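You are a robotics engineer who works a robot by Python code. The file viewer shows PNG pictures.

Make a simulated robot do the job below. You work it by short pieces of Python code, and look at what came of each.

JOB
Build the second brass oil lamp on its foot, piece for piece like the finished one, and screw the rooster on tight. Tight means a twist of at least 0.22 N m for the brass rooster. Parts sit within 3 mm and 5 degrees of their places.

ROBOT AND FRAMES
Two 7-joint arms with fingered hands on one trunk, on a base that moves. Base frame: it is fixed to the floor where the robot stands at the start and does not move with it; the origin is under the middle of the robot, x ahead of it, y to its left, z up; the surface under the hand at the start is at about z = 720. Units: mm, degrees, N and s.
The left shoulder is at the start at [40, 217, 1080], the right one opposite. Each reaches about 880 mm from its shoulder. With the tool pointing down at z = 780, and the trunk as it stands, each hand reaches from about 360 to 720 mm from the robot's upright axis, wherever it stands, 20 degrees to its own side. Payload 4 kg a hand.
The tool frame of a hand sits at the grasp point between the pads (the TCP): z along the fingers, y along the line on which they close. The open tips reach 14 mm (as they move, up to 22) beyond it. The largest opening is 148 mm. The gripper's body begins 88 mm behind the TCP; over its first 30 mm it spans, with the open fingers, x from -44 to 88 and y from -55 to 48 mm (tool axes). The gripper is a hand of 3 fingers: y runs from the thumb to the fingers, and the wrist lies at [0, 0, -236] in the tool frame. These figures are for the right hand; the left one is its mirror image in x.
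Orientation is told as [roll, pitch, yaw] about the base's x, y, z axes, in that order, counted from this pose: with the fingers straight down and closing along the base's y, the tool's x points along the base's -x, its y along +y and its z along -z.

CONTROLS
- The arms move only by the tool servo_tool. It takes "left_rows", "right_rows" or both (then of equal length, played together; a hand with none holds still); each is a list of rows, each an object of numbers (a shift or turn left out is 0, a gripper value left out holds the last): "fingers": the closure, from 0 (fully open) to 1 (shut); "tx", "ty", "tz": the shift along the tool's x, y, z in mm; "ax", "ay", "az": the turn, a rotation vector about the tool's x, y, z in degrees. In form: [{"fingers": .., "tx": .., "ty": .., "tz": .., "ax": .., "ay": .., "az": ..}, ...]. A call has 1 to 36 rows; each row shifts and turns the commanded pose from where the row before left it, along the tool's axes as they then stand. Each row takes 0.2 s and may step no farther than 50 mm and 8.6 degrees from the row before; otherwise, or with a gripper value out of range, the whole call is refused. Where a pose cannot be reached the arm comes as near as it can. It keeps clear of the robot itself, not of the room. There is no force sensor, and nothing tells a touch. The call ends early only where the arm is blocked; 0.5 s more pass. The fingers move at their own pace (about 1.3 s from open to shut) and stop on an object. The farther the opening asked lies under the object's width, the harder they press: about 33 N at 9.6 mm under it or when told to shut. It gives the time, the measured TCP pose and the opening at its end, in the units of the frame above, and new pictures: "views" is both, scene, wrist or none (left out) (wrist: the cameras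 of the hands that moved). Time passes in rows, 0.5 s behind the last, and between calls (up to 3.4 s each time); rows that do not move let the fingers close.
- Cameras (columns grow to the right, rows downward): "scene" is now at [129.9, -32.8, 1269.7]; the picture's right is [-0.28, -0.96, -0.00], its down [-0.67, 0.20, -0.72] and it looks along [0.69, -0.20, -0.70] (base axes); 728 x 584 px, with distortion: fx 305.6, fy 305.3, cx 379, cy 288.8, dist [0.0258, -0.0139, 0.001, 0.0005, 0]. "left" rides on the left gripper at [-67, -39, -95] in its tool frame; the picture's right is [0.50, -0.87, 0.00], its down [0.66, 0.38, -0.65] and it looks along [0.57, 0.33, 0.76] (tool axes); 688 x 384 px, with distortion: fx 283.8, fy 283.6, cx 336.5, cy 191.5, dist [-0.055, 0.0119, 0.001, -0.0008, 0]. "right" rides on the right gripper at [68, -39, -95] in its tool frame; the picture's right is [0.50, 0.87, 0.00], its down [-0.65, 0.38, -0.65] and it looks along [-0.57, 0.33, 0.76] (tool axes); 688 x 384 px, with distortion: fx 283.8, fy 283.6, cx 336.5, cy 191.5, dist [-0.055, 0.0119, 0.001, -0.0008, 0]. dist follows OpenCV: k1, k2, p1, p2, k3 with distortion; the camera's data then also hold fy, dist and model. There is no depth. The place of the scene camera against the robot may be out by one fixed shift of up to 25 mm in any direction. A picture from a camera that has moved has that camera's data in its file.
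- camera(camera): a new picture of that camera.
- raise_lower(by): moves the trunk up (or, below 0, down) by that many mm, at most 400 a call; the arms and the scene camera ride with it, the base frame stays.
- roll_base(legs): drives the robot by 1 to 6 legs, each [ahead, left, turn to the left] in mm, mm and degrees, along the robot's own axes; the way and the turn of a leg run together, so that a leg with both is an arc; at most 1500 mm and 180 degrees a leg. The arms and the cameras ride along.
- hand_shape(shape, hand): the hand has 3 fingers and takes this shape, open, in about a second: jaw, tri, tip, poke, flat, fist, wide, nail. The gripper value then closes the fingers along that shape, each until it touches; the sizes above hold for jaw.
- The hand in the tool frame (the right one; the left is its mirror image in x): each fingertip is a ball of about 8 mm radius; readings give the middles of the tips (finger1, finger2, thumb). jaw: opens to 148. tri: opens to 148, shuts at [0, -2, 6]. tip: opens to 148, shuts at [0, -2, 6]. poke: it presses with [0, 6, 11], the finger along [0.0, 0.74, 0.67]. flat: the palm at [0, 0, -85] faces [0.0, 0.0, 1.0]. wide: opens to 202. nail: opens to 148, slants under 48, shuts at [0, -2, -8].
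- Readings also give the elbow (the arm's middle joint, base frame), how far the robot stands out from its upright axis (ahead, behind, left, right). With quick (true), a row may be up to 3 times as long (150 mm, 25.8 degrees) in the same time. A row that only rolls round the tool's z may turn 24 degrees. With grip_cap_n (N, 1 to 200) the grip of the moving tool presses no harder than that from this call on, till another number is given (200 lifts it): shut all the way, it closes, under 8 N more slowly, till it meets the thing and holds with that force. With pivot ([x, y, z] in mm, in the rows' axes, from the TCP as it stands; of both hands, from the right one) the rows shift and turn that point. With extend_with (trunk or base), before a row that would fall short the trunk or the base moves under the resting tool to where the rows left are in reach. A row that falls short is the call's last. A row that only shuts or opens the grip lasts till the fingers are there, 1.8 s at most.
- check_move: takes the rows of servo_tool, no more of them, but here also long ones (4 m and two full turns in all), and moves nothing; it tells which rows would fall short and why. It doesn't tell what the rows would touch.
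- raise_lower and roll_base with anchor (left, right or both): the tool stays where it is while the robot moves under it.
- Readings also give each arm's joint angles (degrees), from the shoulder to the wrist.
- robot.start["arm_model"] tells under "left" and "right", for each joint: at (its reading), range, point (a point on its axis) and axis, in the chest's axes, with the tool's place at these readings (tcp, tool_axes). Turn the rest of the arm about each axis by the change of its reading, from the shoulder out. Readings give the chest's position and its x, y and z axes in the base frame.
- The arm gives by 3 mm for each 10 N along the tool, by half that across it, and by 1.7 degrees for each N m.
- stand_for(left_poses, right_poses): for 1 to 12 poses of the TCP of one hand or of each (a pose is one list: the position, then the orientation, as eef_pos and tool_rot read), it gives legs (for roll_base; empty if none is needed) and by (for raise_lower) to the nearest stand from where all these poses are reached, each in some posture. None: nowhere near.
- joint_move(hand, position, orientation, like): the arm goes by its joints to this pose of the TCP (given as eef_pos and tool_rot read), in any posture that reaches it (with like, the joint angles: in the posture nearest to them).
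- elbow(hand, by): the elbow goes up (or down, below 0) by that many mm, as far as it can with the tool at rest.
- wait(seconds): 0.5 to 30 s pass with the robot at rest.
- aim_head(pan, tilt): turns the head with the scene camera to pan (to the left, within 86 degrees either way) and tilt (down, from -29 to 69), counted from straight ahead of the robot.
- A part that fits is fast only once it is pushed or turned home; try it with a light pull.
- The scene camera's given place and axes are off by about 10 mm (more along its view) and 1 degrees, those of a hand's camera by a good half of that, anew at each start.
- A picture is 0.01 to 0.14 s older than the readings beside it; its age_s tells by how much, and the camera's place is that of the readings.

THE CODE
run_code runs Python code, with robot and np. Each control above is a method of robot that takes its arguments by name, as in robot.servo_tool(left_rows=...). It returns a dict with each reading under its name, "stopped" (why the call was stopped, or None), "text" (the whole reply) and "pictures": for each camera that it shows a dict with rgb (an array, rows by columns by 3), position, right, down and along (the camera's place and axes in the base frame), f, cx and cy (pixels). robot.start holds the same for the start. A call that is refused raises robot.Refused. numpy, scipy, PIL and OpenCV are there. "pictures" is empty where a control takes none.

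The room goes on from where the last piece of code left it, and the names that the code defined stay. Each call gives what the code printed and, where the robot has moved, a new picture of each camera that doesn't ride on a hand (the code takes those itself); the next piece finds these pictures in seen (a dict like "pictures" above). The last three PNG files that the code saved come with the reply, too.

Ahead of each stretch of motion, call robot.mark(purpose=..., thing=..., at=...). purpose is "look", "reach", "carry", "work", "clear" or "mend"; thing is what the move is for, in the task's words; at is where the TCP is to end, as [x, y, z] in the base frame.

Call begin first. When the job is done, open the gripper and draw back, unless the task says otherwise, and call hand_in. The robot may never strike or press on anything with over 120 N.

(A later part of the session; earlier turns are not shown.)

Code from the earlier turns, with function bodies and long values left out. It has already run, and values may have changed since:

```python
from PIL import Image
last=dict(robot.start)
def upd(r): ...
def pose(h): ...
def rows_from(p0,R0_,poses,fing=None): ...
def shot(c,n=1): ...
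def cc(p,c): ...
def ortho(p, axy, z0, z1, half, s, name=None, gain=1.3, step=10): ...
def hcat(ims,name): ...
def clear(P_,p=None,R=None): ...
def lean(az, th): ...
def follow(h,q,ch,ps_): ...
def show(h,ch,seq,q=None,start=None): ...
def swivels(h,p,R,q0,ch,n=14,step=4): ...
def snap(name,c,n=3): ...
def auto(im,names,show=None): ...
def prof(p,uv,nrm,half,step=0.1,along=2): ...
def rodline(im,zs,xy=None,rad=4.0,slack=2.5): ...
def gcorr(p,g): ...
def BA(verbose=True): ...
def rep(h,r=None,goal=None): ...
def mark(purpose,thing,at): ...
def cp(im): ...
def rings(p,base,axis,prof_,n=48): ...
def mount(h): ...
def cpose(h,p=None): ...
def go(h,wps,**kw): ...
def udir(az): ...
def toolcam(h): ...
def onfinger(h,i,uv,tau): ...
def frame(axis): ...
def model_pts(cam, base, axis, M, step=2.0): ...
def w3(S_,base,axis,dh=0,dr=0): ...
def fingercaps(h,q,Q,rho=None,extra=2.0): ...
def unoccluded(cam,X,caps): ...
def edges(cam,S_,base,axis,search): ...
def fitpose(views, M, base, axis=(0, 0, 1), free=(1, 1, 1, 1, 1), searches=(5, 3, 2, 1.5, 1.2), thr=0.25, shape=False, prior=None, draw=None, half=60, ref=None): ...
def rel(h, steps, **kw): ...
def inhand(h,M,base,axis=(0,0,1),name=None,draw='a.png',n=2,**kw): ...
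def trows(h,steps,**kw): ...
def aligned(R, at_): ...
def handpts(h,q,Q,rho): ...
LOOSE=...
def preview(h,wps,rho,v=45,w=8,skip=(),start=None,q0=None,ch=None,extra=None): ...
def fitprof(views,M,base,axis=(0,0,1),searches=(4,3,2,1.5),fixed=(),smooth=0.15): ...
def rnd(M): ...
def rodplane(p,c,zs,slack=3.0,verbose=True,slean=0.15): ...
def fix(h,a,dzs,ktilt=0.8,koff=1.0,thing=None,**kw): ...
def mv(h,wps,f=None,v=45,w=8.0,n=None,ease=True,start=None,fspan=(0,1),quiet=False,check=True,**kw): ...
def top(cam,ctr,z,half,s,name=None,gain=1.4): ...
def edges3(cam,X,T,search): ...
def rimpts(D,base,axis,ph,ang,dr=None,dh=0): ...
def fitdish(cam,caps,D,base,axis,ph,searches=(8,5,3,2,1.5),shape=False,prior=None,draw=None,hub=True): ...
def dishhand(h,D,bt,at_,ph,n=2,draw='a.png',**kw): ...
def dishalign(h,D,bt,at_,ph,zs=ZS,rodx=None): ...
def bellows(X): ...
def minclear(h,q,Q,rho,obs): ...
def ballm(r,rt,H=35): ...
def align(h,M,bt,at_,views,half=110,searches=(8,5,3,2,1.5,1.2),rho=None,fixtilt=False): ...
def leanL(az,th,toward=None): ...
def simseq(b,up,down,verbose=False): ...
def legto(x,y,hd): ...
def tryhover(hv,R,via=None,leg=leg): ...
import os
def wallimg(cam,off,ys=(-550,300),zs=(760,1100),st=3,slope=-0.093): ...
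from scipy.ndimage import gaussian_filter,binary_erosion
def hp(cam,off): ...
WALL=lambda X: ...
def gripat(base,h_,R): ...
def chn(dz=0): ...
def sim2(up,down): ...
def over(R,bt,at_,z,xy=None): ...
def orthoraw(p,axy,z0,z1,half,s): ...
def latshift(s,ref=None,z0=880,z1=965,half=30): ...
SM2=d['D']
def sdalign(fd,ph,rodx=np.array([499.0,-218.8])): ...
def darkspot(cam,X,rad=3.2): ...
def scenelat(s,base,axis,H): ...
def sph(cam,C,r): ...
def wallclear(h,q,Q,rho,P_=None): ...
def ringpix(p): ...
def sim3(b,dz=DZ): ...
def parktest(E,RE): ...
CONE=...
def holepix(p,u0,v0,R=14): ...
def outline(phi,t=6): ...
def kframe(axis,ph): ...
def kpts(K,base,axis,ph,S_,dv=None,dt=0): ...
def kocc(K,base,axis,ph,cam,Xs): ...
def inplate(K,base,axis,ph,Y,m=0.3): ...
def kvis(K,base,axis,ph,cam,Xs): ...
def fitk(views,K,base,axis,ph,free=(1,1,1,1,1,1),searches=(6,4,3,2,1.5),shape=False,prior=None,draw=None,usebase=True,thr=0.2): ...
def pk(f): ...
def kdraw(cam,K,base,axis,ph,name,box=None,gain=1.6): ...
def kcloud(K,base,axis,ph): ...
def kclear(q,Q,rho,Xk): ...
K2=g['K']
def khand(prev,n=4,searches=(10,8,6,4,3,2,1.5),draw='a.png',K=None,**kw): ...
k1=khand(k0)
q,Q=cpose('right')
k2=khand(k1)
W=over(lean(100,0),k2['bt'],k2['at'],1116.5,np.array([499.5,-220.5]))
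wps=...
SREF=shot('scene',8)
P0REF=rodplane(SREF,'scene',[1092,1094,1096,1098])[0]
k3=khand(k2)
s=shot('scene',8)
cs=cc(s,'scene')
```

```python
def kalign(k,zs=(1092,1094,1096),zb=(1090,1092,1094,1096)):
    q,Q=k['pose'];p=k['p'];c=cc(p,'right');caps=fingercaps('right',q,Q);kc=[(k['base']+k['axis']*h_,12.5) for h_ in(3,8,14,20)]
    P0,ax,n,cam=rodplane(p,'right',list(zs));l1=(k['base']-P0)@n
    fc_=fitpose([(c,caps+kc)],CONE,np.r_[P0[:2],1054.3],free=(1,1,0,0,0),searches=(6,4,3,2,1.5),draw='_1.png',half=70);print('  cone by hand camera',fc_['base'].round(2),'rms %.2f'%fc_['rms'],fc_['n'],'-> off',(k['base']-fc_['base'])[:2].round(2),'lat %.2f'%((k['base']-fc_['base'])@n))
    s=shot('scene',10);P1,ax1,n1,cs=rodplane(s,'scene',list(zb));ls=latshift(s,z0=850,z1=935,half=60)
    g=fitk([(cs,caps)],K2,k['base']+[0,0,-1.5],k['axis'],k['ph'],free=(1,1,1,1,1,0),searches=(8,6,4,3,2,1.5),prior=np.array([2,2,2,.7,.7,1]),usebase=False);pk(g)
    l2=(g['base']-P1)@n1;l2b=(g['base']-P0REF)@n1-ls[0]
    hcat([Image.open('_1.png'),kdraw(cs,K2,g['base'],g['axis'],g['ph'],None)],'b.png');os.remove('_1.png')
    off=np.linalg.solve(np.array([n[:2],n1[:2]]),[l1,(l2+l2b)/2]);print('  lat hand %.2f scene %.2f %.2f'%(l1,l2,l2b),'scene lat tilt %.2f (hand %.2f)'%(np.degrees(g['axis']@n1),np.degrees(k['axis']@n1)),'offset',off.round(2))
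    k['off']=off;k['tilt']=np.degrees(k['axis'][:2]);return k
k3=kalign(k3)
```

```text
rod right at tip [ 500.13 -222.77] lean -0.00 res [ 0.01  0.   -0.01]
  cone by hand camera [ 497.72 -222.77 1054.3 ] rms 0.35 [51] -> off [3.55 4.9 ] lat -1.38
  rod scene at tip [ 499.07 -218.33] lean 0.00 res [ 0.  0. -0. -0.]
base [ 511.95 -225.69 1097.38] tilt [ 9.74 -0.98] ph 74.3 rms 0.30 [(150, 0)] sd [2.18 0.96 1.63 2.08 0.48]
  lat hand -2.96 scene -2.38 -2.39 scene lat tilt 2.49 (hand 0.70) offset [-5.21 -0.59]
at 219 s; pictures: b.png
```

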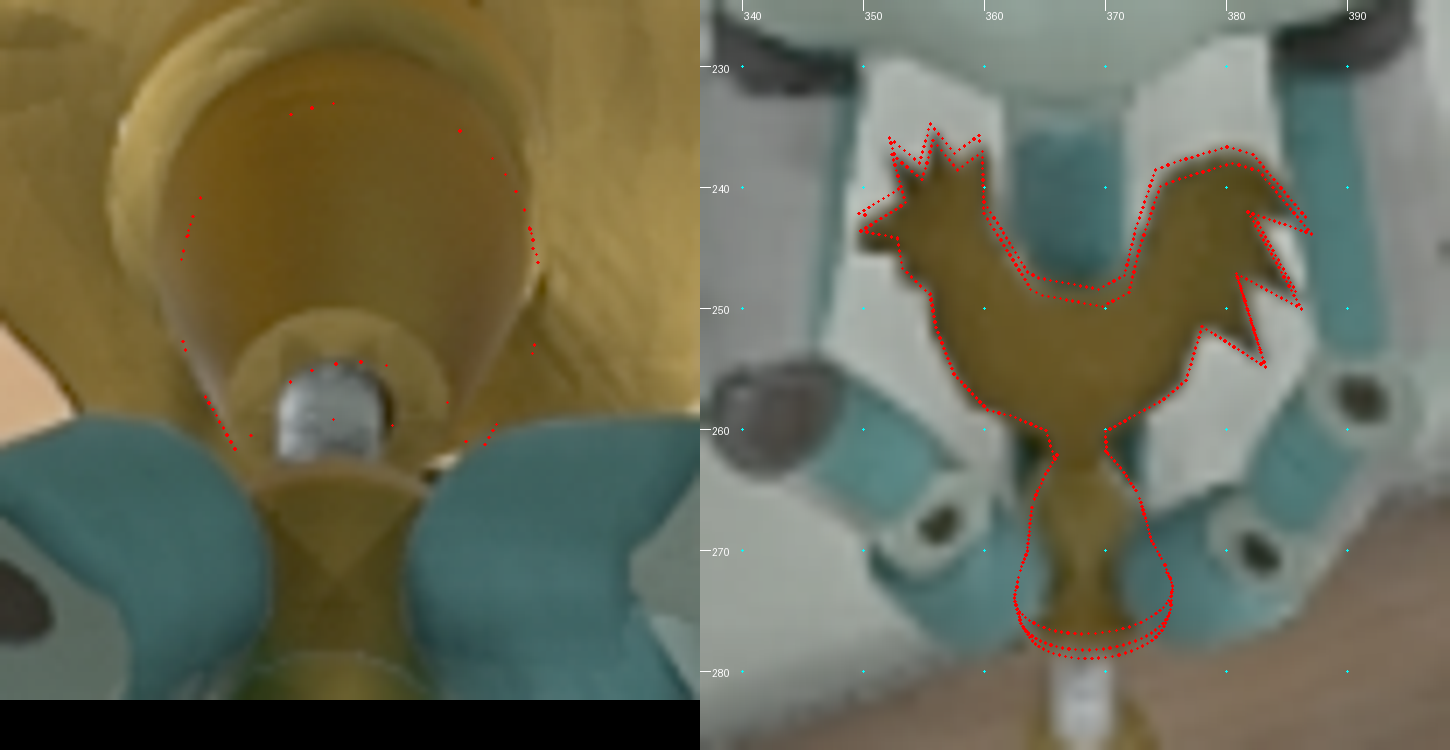

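```python
def latcentre(cam,xy,z0,z1,fun,half=12,name=None):
    xs,zs,im=orthoraw(cam,xy,z0,z1,half,10);pr=fun(im).mean(0);k=np.argmax(gaussian_filter(pr,25));top_=np.percentile(pr[max(0,k-25):k+25],35);out=[]
    for sg in(-1,1):
        i=k;side=pr[k::sg][:100];lo=side[45:80].min() if len(side)>50 else side.min();th=(top_+lo)/2;j=np.argmax((side<th)&(np.arange(len(side))>10));out.append(xs[k]+sg*(j-(th-side[j])/(side[j-1]-side[j]+1e-9))/10)
    return (out[0]+out[1])/2,out[1]-out[0]
grey=lambda im:im[...,2]/(im[...,0]+20);brass=lambda im:(im[...,0]-im[...,2])/(im[...,0]+20)
def latn(cam,xy):
    d=np.array(xy)-cam['position'][:2];d/=np.linalg.norm(d);return np.array([-d[1],d[0]])
def kalign(k,zh=(1087.5,1091),zb=(1088,1096)):
    q,Q=k['pose'];c=cc(k['p'],'right');xy=k['base'][:2];n=latn(c,xy);l1,w1=latcentre(c,xy,*zh,grey)
    s=shot('scene',10);cs=cc(s,'scene');n1=latn(cs,P0REF[:2]);l2,w2=latcentre(cs,P0REF[:2],*zb,grey);ls=latshift(s,z0=850,z1=935,half=60);z=k['base'][2]
    m=[latcentre(cs,P0REF[:2],z+a_,z+b_,brass) for a_,b_ in((-6,-2),(2,8),(14,20),(25,29))]
    g=fitk([(cs,fingercaps('right',q,Q))],K2,np.r_[P0REF[:2],z-1.5],k['axis'],k['ph'],free=(1,1,1,0,0,0),searches=(6,4,3,2,1.5),usebase=False)
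    tl=k['axis'][:2]@n1;bl=np.array([x[0] for x in m])-tl*np.array([3,8,19,29])
    print('  hand: rod lat %.2f w %.1f | scene: rod %.2f w %.1f (ref %.2f) rooster'%(l1,w1,l2,w2,ls[0]),bl.round(2),'w',[round(x[1],1) for x in m],'plate %.2f'%((g['base'][:2]-P0REF[:2])@n1))
    off=np.linalg.solve(np.array([n,n1]),[-l1,np.median(bl)-l2]);k['off']=off;k['tilt']=np.degrees(k['axis'][:2]);print('  offset',off.round(2),'kin',(k['base'][:2]-[499.1,-219.3]).round(2))
    hcat([ortho(c,xy,1078,1112,16,20,None,1.3,4),ortho(cs,P0REF[:2],1078,1160,20,8.3,None,1.3,4)],'b.png');return k
k3=kalign(k3)
```

```text
hand: rod lat -0.81 w 8.3 | scene: rod -0.30 w 8.9 (ref -0.20) rooster [-1.03 -1.14 -1.15 -0.97] w [np.float64(12.2), np.float64(10.0), np.float64(12.2), np.float64(11.4)] plate -0.85
  offset [ 0.18 -0.9 ] kin [2.17 1.43]
at 219 s; pictures: b.png
```

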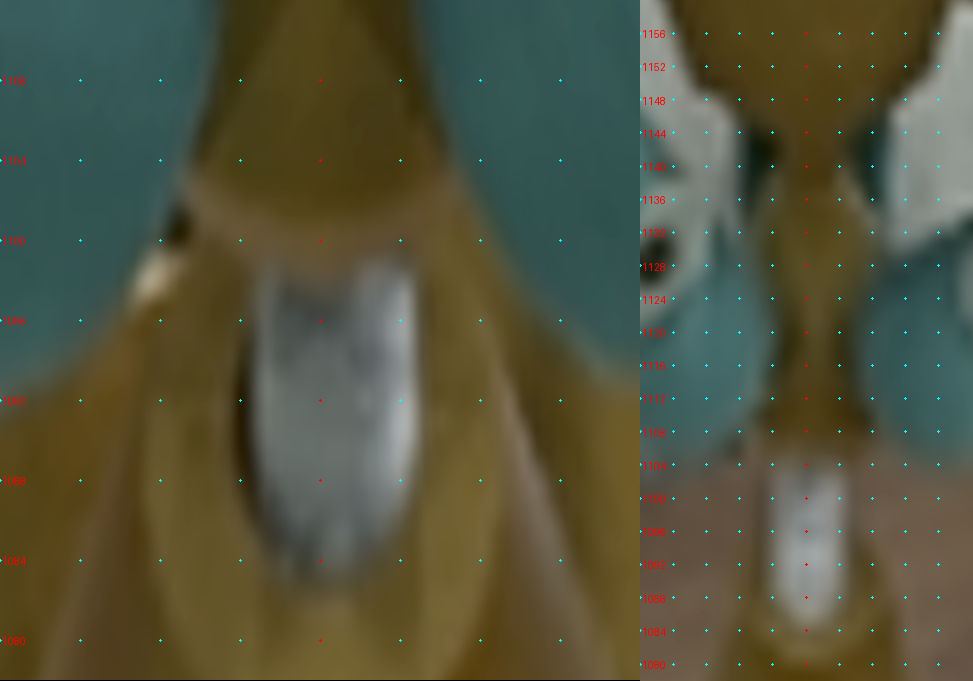

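```python
q,Q=k3['pose'];RU=aligned(Q,np.array([0,0,-1.]));b=q+Q@k3['bt']-np.r_[k3['off'],0]
ps=[(b+[0,0,z]-RU@k3['bt'],RU) for z in(-3.5,-7)]
mark('carry','brass rooster',ps[-1][0])
r=upd(robot.servo_tool(right_rows=rows_from(q,Q,ps)));rep('right',r)
k4=khand(k3);k4=kalign(k4,zh=(1085.5,1088),zb=(1087,1093))
for rows,kw in[([dict(az=24)]*3,{}),([dict(az=24,tz=0.1)]*3,{}),([dict(az=24)]*3,dict(pivot=[0.3,-1.2,17]))]:
    try: print(robot.check_move(right_rows=rows,**kw)['text'][:200])
    except Exception as e: print('ERR',e)
```

```text
t 219.5 stop None right [ 501.5 -220.4 1127.4] [0.1, 0.0, -169.8] open 15.6 tips [[11.2, 6.6, 5.1], [-12.7, 7.6, 4.6], [-0.4, -15.2, 4.8]] q [110.6, 36.4, -104.5, 102.8, -106.4, 101.9, -68.9] elb [340.8, -451.1, 1376.6] chest [19.3, -40.1, 1281.2]
base [ 501.23 -219.54 1108.25] tilt [-0.89  1.38] ph 74.6 rms 0.22 [(202, 16)] sd [0.11 0.11 0.09 0.1  0.07 0.08]
   in tool [ 0.3  -1.23 17.53] [-0.0088 -0.0257 -0.9996] rel -64.4
  hand: rod lat -1.53 w 8.0 | scene: rod -0.02 w 8.8 (ref 0.00) rooster [-0.53 -0.73 -0.97 -0.81] w [np.float64(12.9), np.float64(10.2), np.float64(12.6), np.float64(11.6)] plate -0.70
  offset [ 0.98 -1.17] kin [ 2.13 -0.24]
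every row is in reach
right fingertips at the last pose, as now bent (base frame): [[500.0, -234.0, 1123.0], [488.0, -212.0, 1123.0], [514.0, -213.0, 1123.0]]
every row is in reach
right fingertips at the last pose, as now bent (base frame): [[500.0, -234.0, 1123.0], [488.0, -212.0, 1122.0], [514.0, -213.0, 1123.0]]
every row is in reach
right fingertips at the last pose, as now bent (base frame): [[499.0, -233.0, 1123.0], [487.0, -211.0, 1123.0], [513.0, -213.0, 1123.0]]
at 219 s; pictures: scene, a.png, b.png
```

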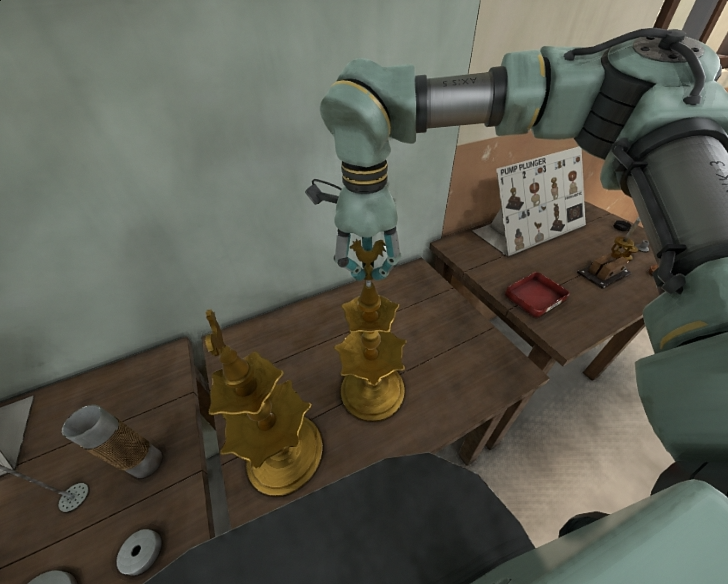

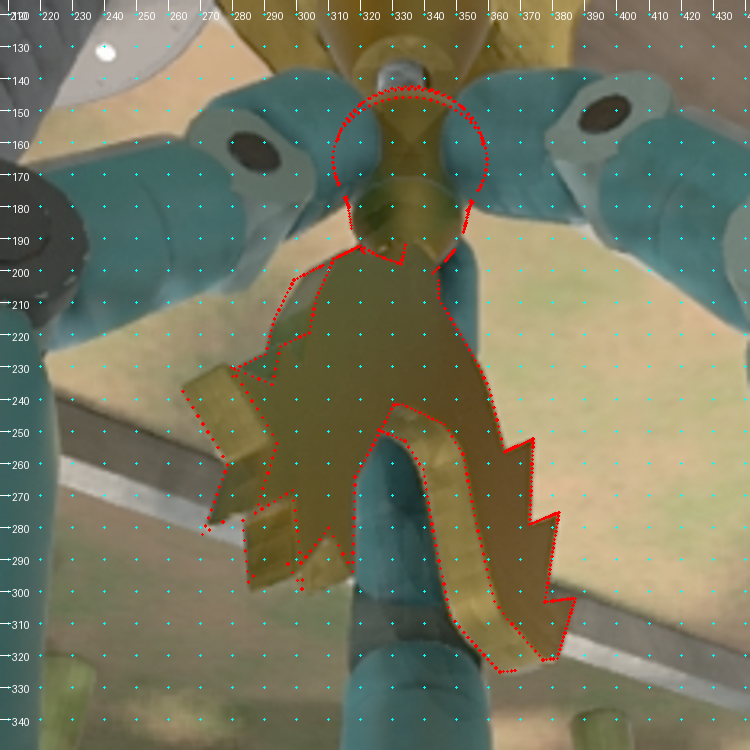

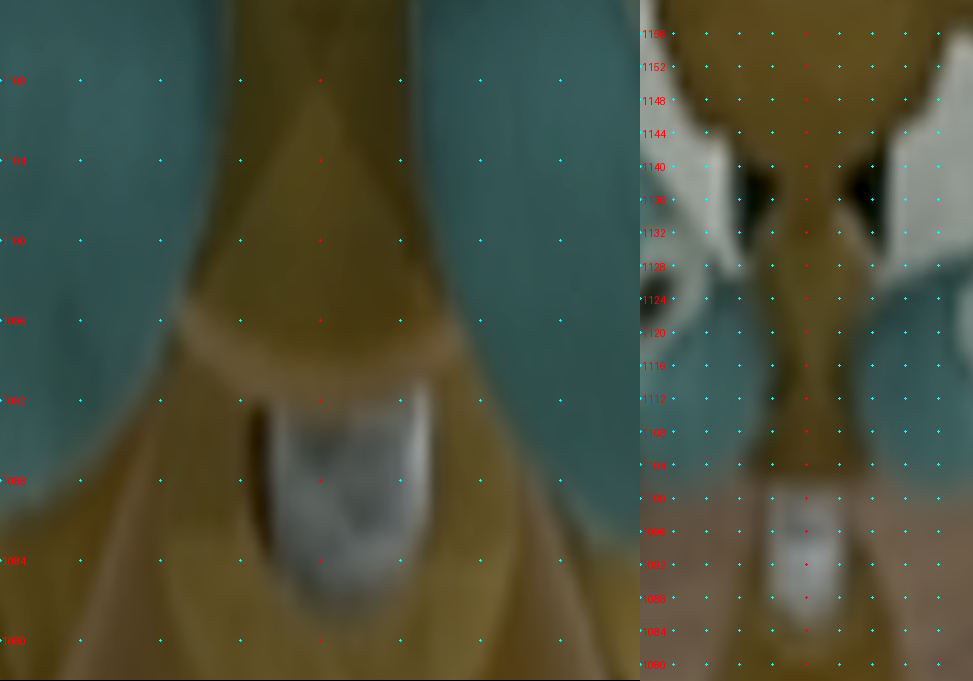

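```python
o=k4['off'];mark('carry','brass rooster',pose('right')[0]+[-o[0],-o[1],-3.5])
r=rel('right',[((-o[0],-o[1],-2),None),((0,0,-1.5),None)])
k5=khand(k4);k5=kalign(k5,zh=(1084,1086.5),zb=(1087,1092))
```

```text
t 220.1 stop None right [ 499.3 -217.7 1124.5] [0.1, 0.0, -169.8] open 14.9 tips [[11.2, 6.6, 5.1], [-13.2, 6.7, 5.8], [-0.4, -15.2, 4.8]] q [110.2, 36.2, -104.4, 103.1, -106.6, 101.6, -68.2] elb [341.4, -449.5, 1380.9] chest [19.3, -39.9, 1281.2]
  cam-pose [ 499.1 -218.1 1123.1] moved [-2.   2.7 -2.6]
base [ 499.22 -216.67 1105.59] tilt [-1.01  1.44] ph 73.8 rms 0.22 [(204, 16)] sd [0.1  0.11 0.08 0.09 0.06 0.08]
   in tool [ 0.34 -1.38 17.55] [-0.0102 -0.0271 -0.9996] rel -63.7
  hand: rod lat 1.21 w 6.5 | scene: rod -0.00 w 9.2 (ref 0.20) rooster [1.52 1.03 0.77 0.92] w [np.float64(11.3), np.float64(9.1), np.float64(12.7), np.float64(11.6)] plate 1.28
  offset [-0.45  1.21] kin [0.12 2.63]
at 220 s; pictures: scene, a.png, b.png
```

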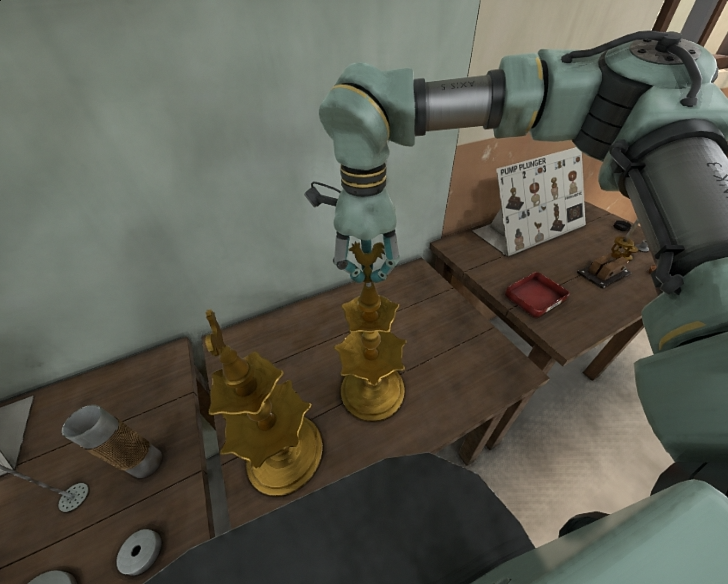

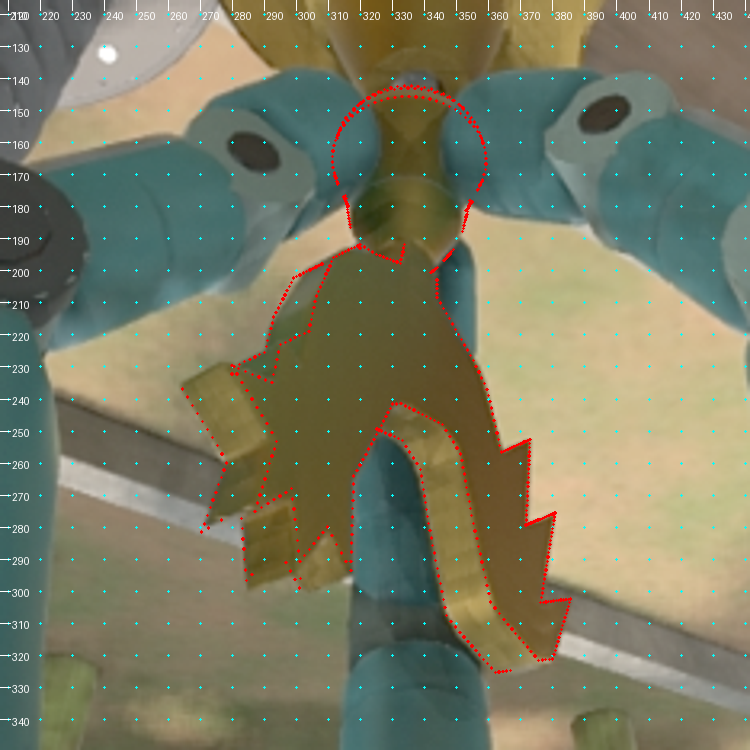

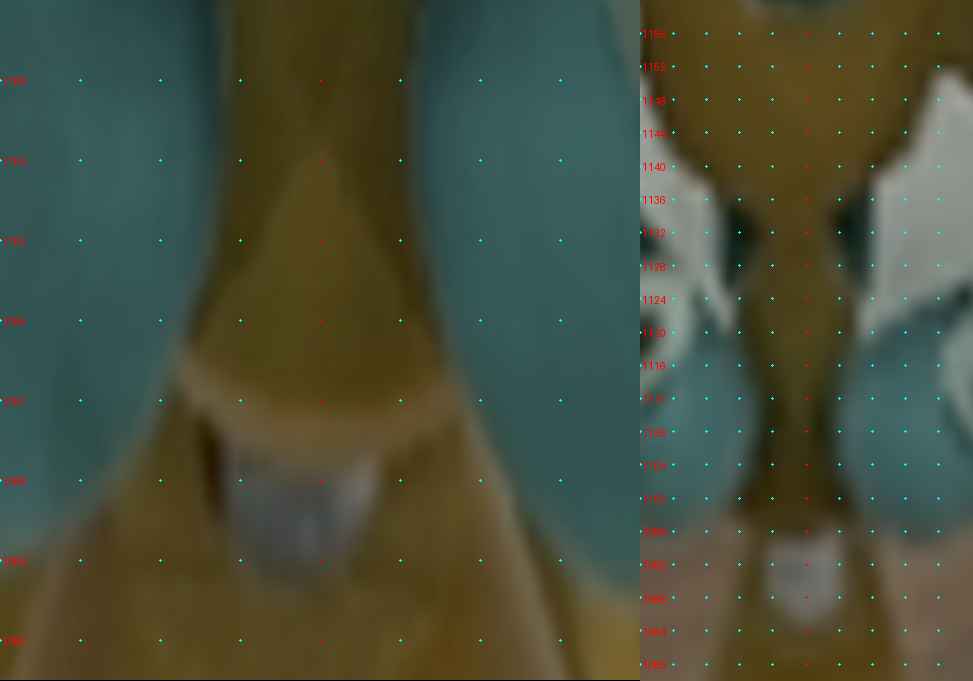

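```python
mark('carry','brass rooster',pose('right')[0]+[0.3,-0.7,-5.5])
r=rel('right',[((0.3,-0.7,-1.5),None),((0,0,-2),None),((0,0,-2),None)])
k6=khand(k5)
def kscene(k,zb=(1085,1088)):
    s=shot('scene',10);cs=cc(s,'scene');n1=latn(cs,P0REF[:2]);ls=latshift(s,z0=850,z1=935,half=60);ls2=latshift(s,z0=985,z1=1060,half=50);q,Q=k['pose']
    z=k['base'][2];m=[latcentre(cs,P0REF[:2],z+a_,z+b_,brass) for a_,b_ in((-6,-2),(2,8),(14,20),(25,29))]
    print('  scene: stack shift',np.round(ls,2),np.round(ls2,2),'rooster lat',[round(x[0],2) for x in m]);k['s']=s
    hcat([ortho(cc(k['p'],'right'),k['base'][:2],1068,1102,16,20,None,1.3,4),ortho(cs,P0REF[:2],1070,1152,20,8.3,None,1.3,4)],'b.png')
kscene(k6)
```

```text
t 221.1 stop None right [ 499.2 -218.9 1119.1] [0.1, 0.0, -169.8] open 14.9 tips [[10.9, 5.8, 5.3], [-13.2, 7.0, 5.0], [-0.4, -15.2, 4.8]] q [109.8, 36.5, -104.5, 103.5, -106.9, 101.1, -67.9] elb [342.1, -452.2, 1376.8] chest [19.3, -40.0, 1281.2]
  cam-pose [ 499.5 -218.9 1119.2] moved [ 0.4 -0.8 -3.9]
base [ 499.73 -217.21 1101.72] tilt [-1.47  1.17] ph 73.4 rms 0.26 [(204, 18)] sd [0.12 0.12 0.09 0.1  0.06 0.08]
   in tool [ 0.52 -1.64 17.48] [-0.0194 -0.0231 -0.9995] rel -63.2
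  scene: stack shift [ 0.   -0.2   0.98] [0.   0.2  0.95] rooster lat [np.float64(0.41), np.float64(0.29), np.float64(0.25), np.float64(0.66)]
at 221 s; pictures: scene, a.png, b.png
```

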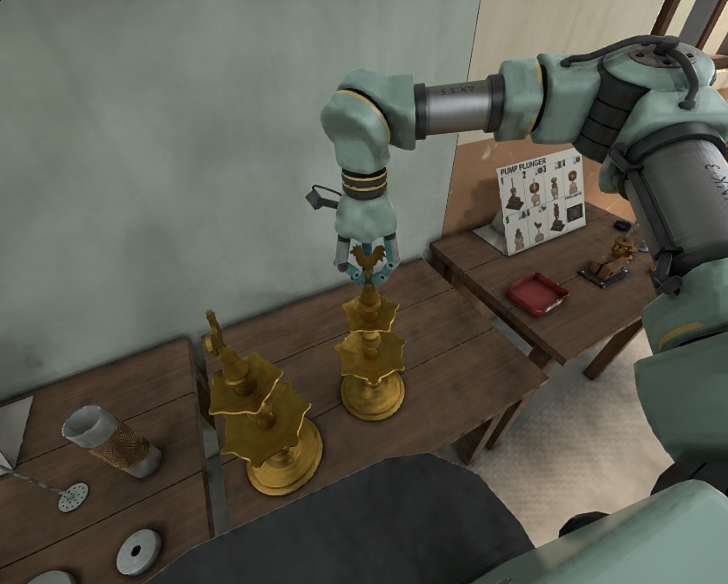

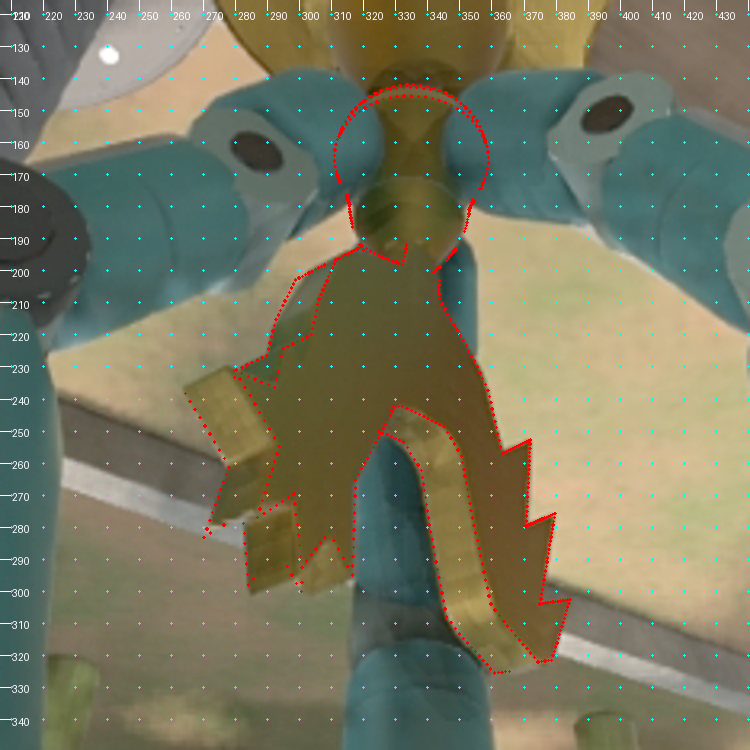

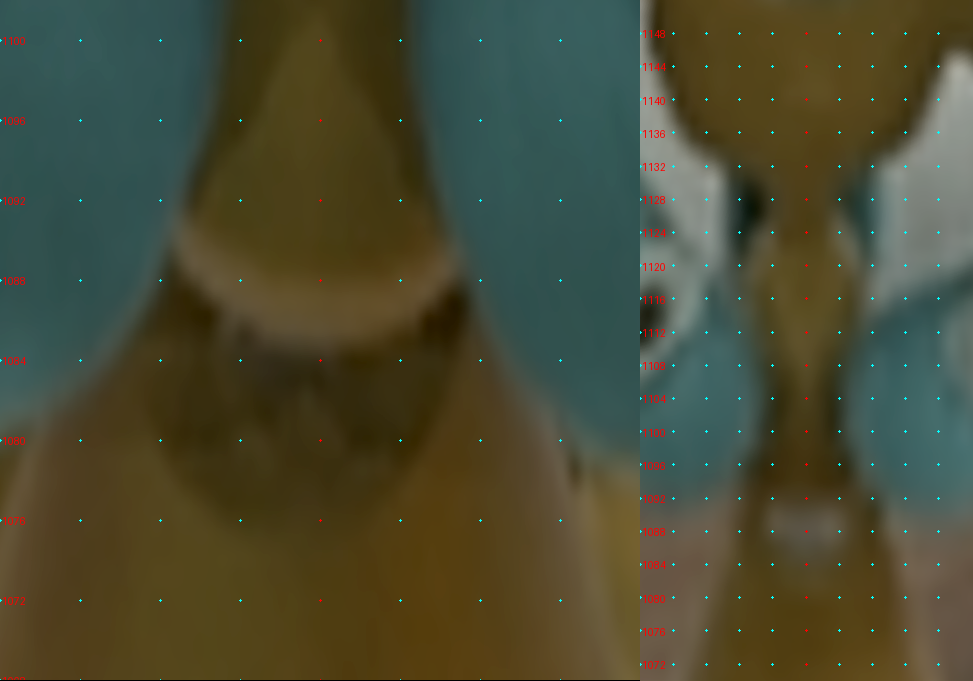

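```python
def kz(k,s=None,z0=None,ph=None,freeph=False,draw=None):
    s=s or shot('scene',8);cs=cc(s,'scene');ls=latshift(s,z0=850,z1=935,half=60);q,Q=k['pose'];n1=latn(cs,P0REF[:2])
    g=fitk([(cs,fingercaps('right',q,Q))],K2,np.r_[P0REF[:2]+n1*ls[0],k['base'][2]-1.5 if z0 is None else z0],[0,0,1],k['ph'] if ph is None else ph,free=(0,0,1,0,0,int(freeph)),searches=(8,6,4,3,2,1.5),usebase=True,draw=draw)
    print('  scene z %.2f (stack %.1f %.1f) ph %.1f rms %.2f'%(g['base'][2]-ls[1],ls[0],ls[1],g['ph'],g['rms']),g['n']);return g['base'][2]-ls[1]
kz(k6,k6['s'])
mark('work','brass rooster',pose('right')[0]+[0,0,-3])
r=rel('right',[((0,0,-1.5),None),((0,0,-1.5),None)])
k7=khand(k6);kscene(k7);kz(k7,k7['s'])
```

```text
scene z 1099.41 (stack 0.0 -0.2) ph 73.4 rms 0.31 [(152, 19)]
t 221.9 stop None right [ 499.  -218.7 1114.9] [0.1, 0.0, -169.8] open 14.8 tips [[12.0, 5.3, 4.5], [-13.2, 7.0, 5.0], [-0.4, -15.2, 4.8]] q [109.3, 36.5, -104.6, 103.6, -107.1, 100.8, -67.7] elb [343.5, -454.9, 1373.9] chest [19.4, -40.0, 1281.2]
  cam-pose [ 498.7 -218.8 1115.4] moved [-0.8  0.1 -3.8]
base [ 498.96 -217.13 1097.81] tilt [-1.08  1.37] ph 75.5 rms 0.22 [(203, 17)] sd [0.11 0.11 0.09 0.1  0.06 0.08]
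   in tool [ 0.59 -1.67 17.59] [-0.0145 -0.0245 -0.9996] rel -65.3
  scene: stack shift [ 0.   -0.2   0.98] [0.2  0.   0.96] rooster lat [np.float64(0.14), np.float64(-0.16), np.float64(0.29), np.float64(0.49)]
  scene z 1096.45 (stack 0.0 -0.2) ph 75.5 rms 0.30 [(146, 19)]
at 222 s; pictures: scene, a.png, b.png
```

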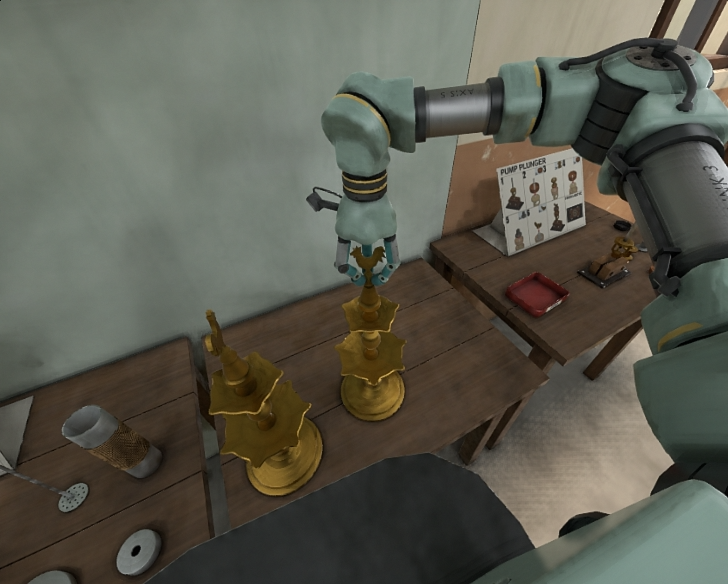

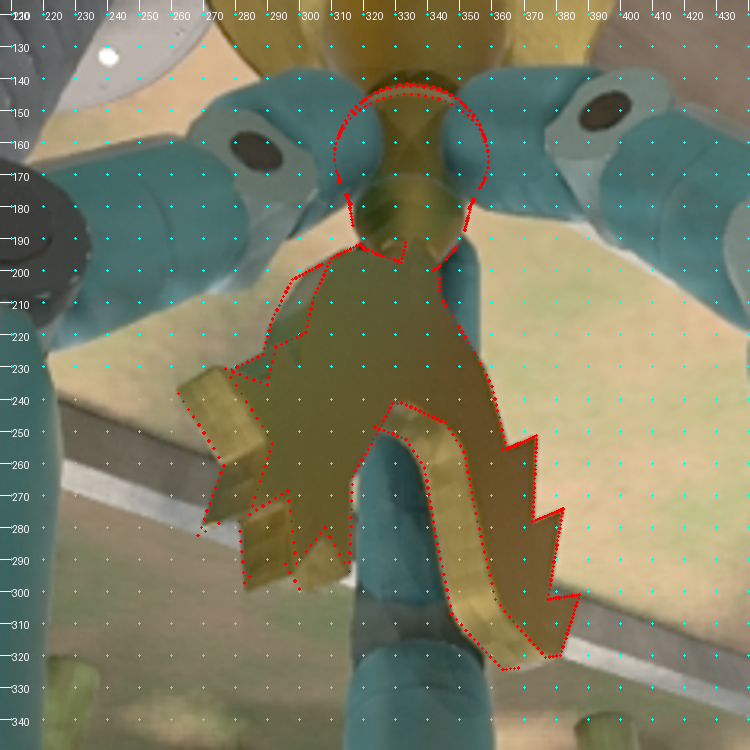

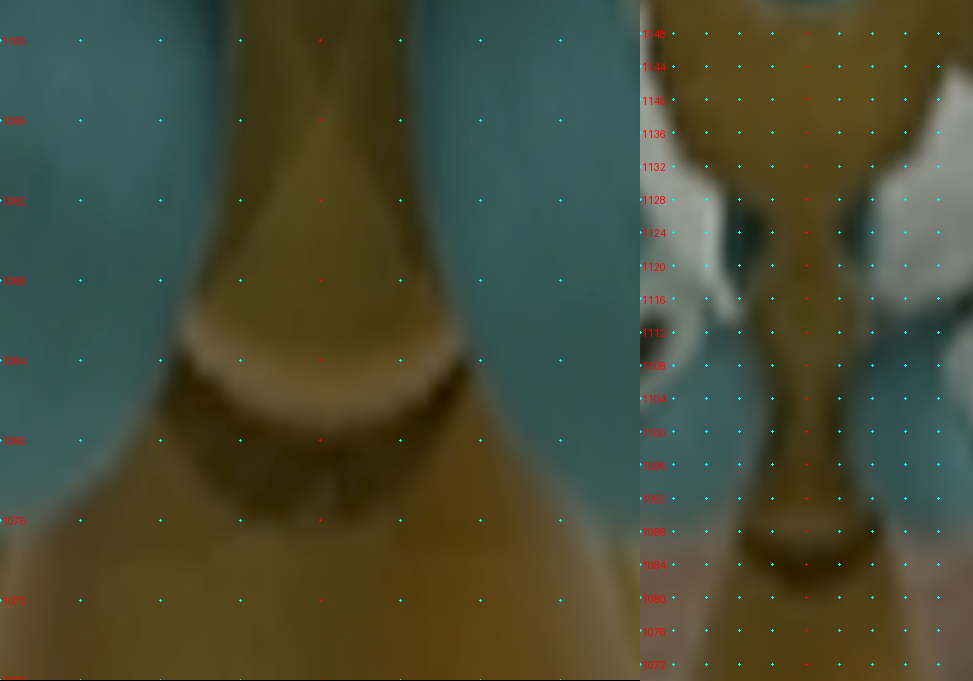

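```python
mark('work','brass rooster',pose('right')[0]+[0,0,-3])
r=rel('right',[((0,0,-1.5),None),((0,0,-1.5),None)])
k8=khand(k7);kscene(k8);kz(k8,k8['s'])
```

```text
t 222.5 stop None right [ 501.1 -219.2 1112.9] [0.1, 0.0, -169.8] open 15.6 tips [[11.8, 7.0, 5.5], [-12.7, 6.7, 5.3], [-0.7, -13.7, 4.6]] q [109.0, 36.5, -104.7, 103.6, -107.4, 100.5, -67.5] elb [346.6, -455.7, 1373.5] chest [19.4, -40.0, 1281.2]
  cam-pose [ 499.7 -217.6 1111.6] moved [ 1.   1.2 -3.9]
base [ 500.02 -215.82 1094.04] tilt [-1.13  1.13] ph 75.3 rms 0.26 [(203, 18)] sd [0.11 0.11 0.09 0.1  0.06 0.09]
   in tool [ 0.6  -1.73 17.51] [-0.0133 -0.022  -0.9997] rel -65.2
  scene: stack shift [0.   0.   0.98] [0.   0.2  0.95] rooster lat [np.float64(-0.06), np.float64(-0.36), np.float64(-0.26), np.float64(-0.09)]
  scene z 1094.46 (stack 0.0 0.0) ph 75.3 rms 0.40 [(154, 25)]
at 223 s; pictures: scene, a.png, b.png
```

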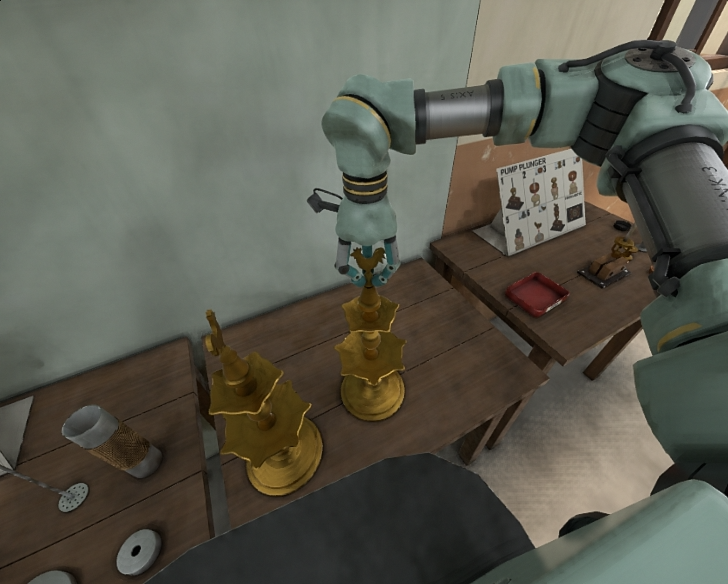

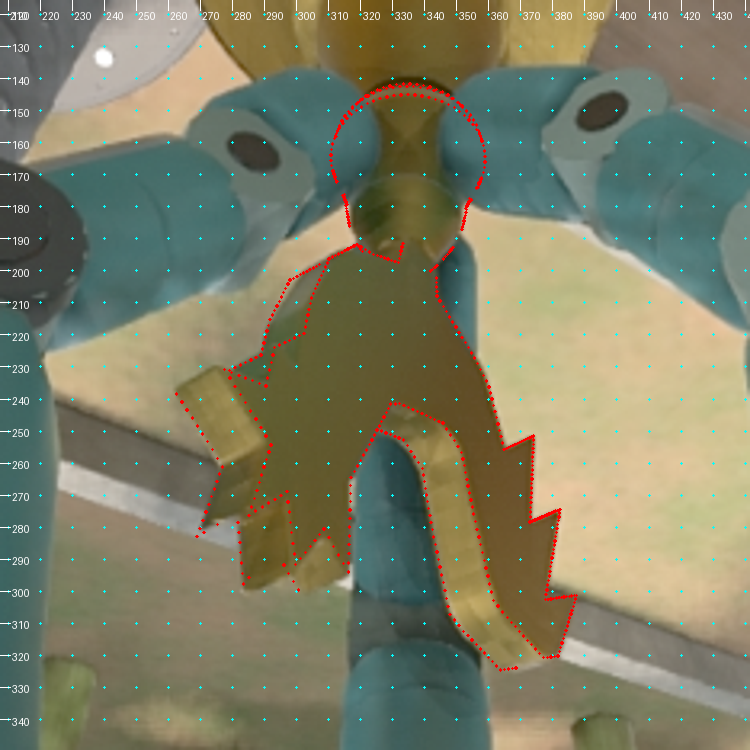

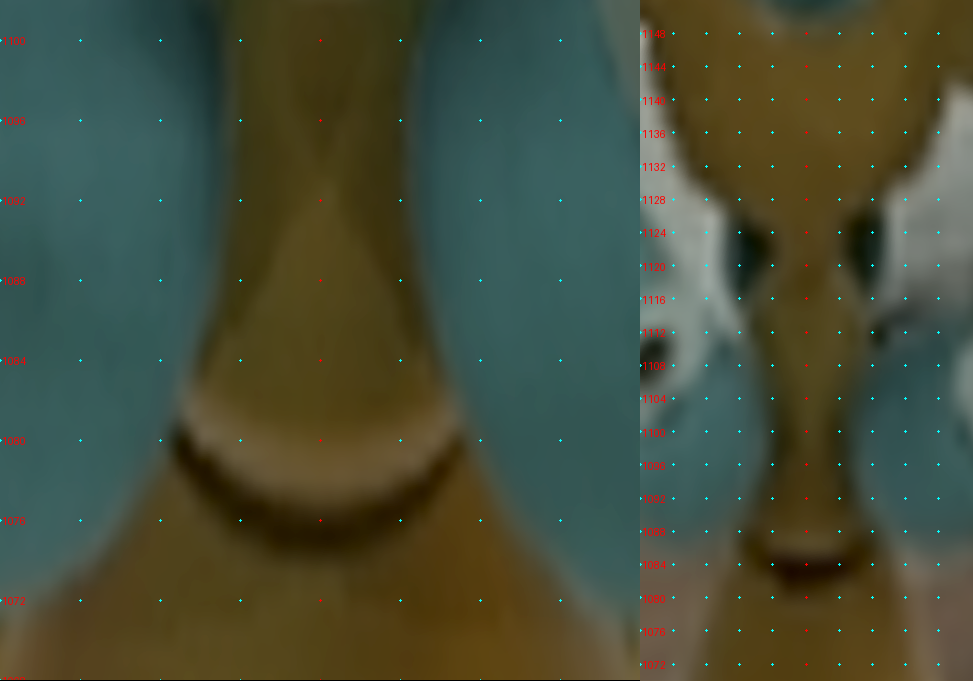

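```python
mark('work','brass rooster',pose('right')[0]+[0,0,-2])
r=rel('right',[((0,0,-1),None),((0,0,-1),None)])
k9=khand(k8);kscene(k9);kz(k9,k9['s'])
def handz(k,draw=None):
    # hand's place against the lamp, from the small dish's rim and the ring
    q,Q=k['pose'];c=cc(k['p'],'right');caps=fingercaps('right',q,Q)+[(np.r_[499,-219,z],r_) for z,r_ in((1046,23),(1060,19),(1075,17),(1090,14))]
    d=fitdish(c,caps,SM2,[499,-218.5,1003],[0,0,1],k.get('sph',48.6),searches=(10,8,5,3,2,1.5),prior=np.array([5,5,5,0.2,0.2]),hub=False,draw=draw)
    t=Q.T@(d['base']-q);print('  small dish',d['base'].round(2),np.degrees(d['axis'][:2]).round(2),'ph %.1f'%d['ph'],d['n'],'in tool',t.round(2),'rooster above dish base %.2f'%(t[2]-k['bt'][2]));return d
for k in(k5,k6,k7,k8,k9): handz(k)
```

```text
t 223.1 stop None right [ 500.9 -219.1 1112.7] [0.1, 0.0, -169.8] open 15.8 tips [[11.8, 7.0, 5.5], [-12.7, 6.7, 5.3], [-0.7, -13.7, 4.6]] q [109.0, 36.6, -104.7, 103.7, -107.4, 100.4, -67.4] elb [346.6, -455.7, 1373.5] chest [19.3, -39.9, 1281.2]
  cam-pose [ 499.5 -217.5 1111.3] moved [-0.2  0.1 -0.2]
base [ 499.91 -215.97 1093.72] tilt [0.01 0.27] ph 75.3 rms 0.27 [(204, 15)] sd [0.11 0.12 0.09 0.1  0.06 0.08]
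   in tool [ 0.64 -1.48 17.6 ] [ 0.0044 -0.0035 -1.    ] rel -65.1
  scene: stack shift [ 0.2  -0.2   0.98] [0.2  0.   0.96] rooster lat [np.float64(0.25), np.float64(0.18), np.float64(0.22), np.float64(0.42)]
  scene z 1094.27 (stack 0.2 -0.2) ph 75.3 rms 0.30 [(152, 24)]
  small dish [ 498.3  -219.27 1002.75] [ 0.07 -1.74] ph 48.6 (117, 0) in tool [ -1.3    0.93 120.4 ] rooster above dish base 102.85
  small dish [ 498.86 -219.54 1003.8 ] [ 0.02 -0.19] ph 49.2 (123, 0) in tool [ -0.98   0.35 115.4 ] rooster above dish base 97.92
  small dish [ 497.55 -218.69 1003.93] [-0.06 -0.01] ph 48.6 (120, 0) in tool [ -1.05  -0.62 111.48] rooster above dish base 93.88
  small dish [ 498.54 -217.22 1002.26] [-0.01  0.03] ph 49.4 (116, 0) in tool [ -1.34  -0.68 109.29] rooster above dish base 91.77
  small dish [ 498.54 -217.65 1003.01] [ 0.02 -0.14] ph 49.3 (115, 0) in tool [ -1.31  -0.16 108.3 ] rooster above dish base 90.70
at 223 s; pictures: scene, a.png, b.png
```

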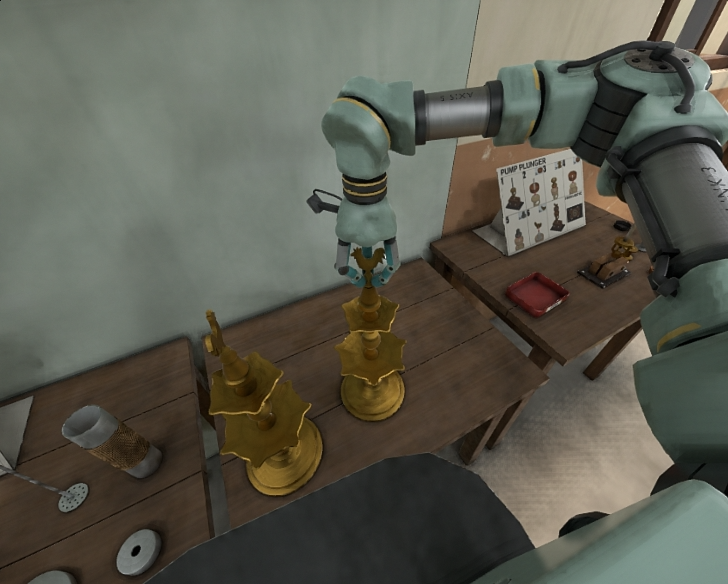

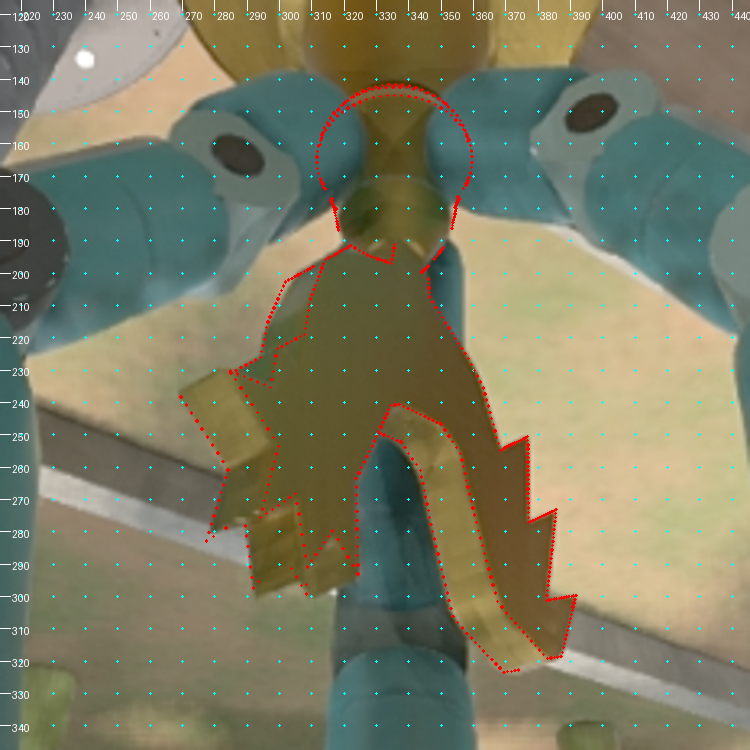

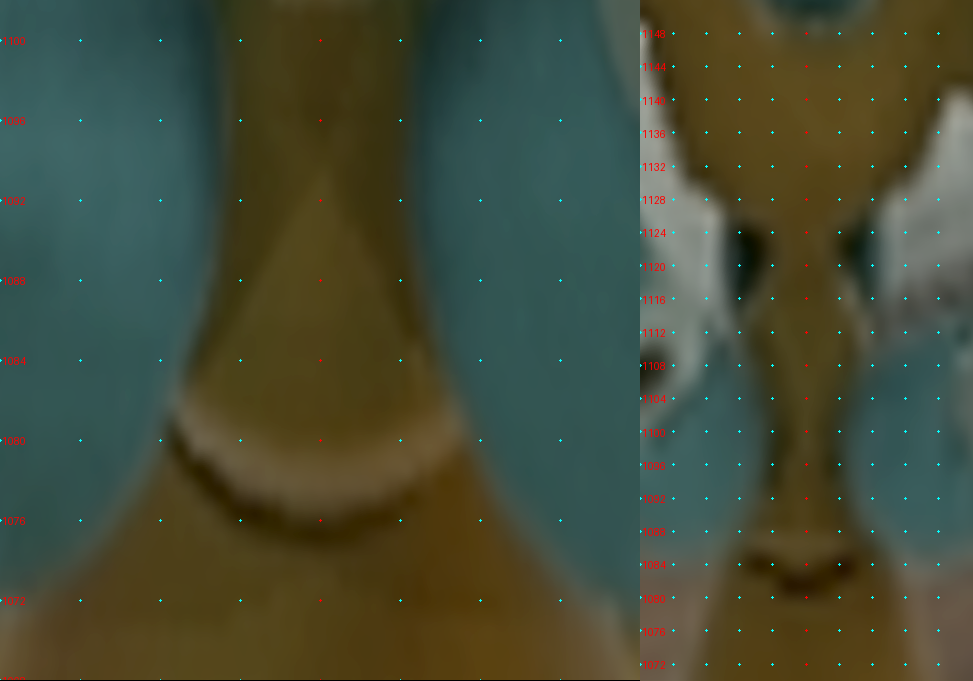

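```python
def stroke(angs,pitch=1.25,pre=(),post=(),**kw):
    rows=list(pre)+[dict(az=float(x),tz=float(pitch*x/360)) for x in angs]+list(post)
    c=robot.check_move(right_rows=rows)
    if 'every row is in reach' not in c['text']: print(c['text']);raise RuntimeError
    r=upd(robot.servo_tool(right_rows=rows,**kw));rep('right',r);print('  turn left',last["right joints allow a turn about the tool's z of"]);return r
print(last["right joints allow a turn about the tool's z of"])
mark('work','brass rooster',pose('right')[0]+[0,0,-0.8])
r=stroke([6,12,18,22,22,22,22,22,22,22,18,12,6],pivot=[0.1,-0.6,0])
k10=khand(k9);handz(k10);kz(k10)
```

```text
[270.0, -100.0]
t 226.2 stop None right [ 499.4 -218.6 1111.4] [0.0, -0.2, -35.8] open 15.2 tips [[12.3, 6.1, 5.1], [-12.7, 6.7, 5.3], [-0.7, -13.7, 4.6]] q [91.8, 37.0, -79.6, 103.7, -130.6, 125.7, 148.0] elb [356.5, -453.2, 1290.8] chest [19.1, -39.3, 1281.5]
  turn left [50.0, -330.0]
base [ 498.5  -218.93 1093.55] tilt [-0.17 -0.09] ph -147.6 rms 0.23 [(200, 17)] sd [0.14 0.09 0.09 0.08 0.09 0.09]
   in tool [ 0.91 -1.85 18.03] [-0.0028 -0.003  -1.    ] rel -68.4
  small dish [ 498.28 -219.45 1005.1 ] [ 2.57 -0.02] ph 47.8 (164, 0) in tool [  1.16  -2.41 106.48] rooster above dish base 88.45
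  scene z 1092.81 (stack 0.0 0.0) ph -147.6 rms 0.30 [(140, 23)]
at 226 s; pictures: scene, a.png
```

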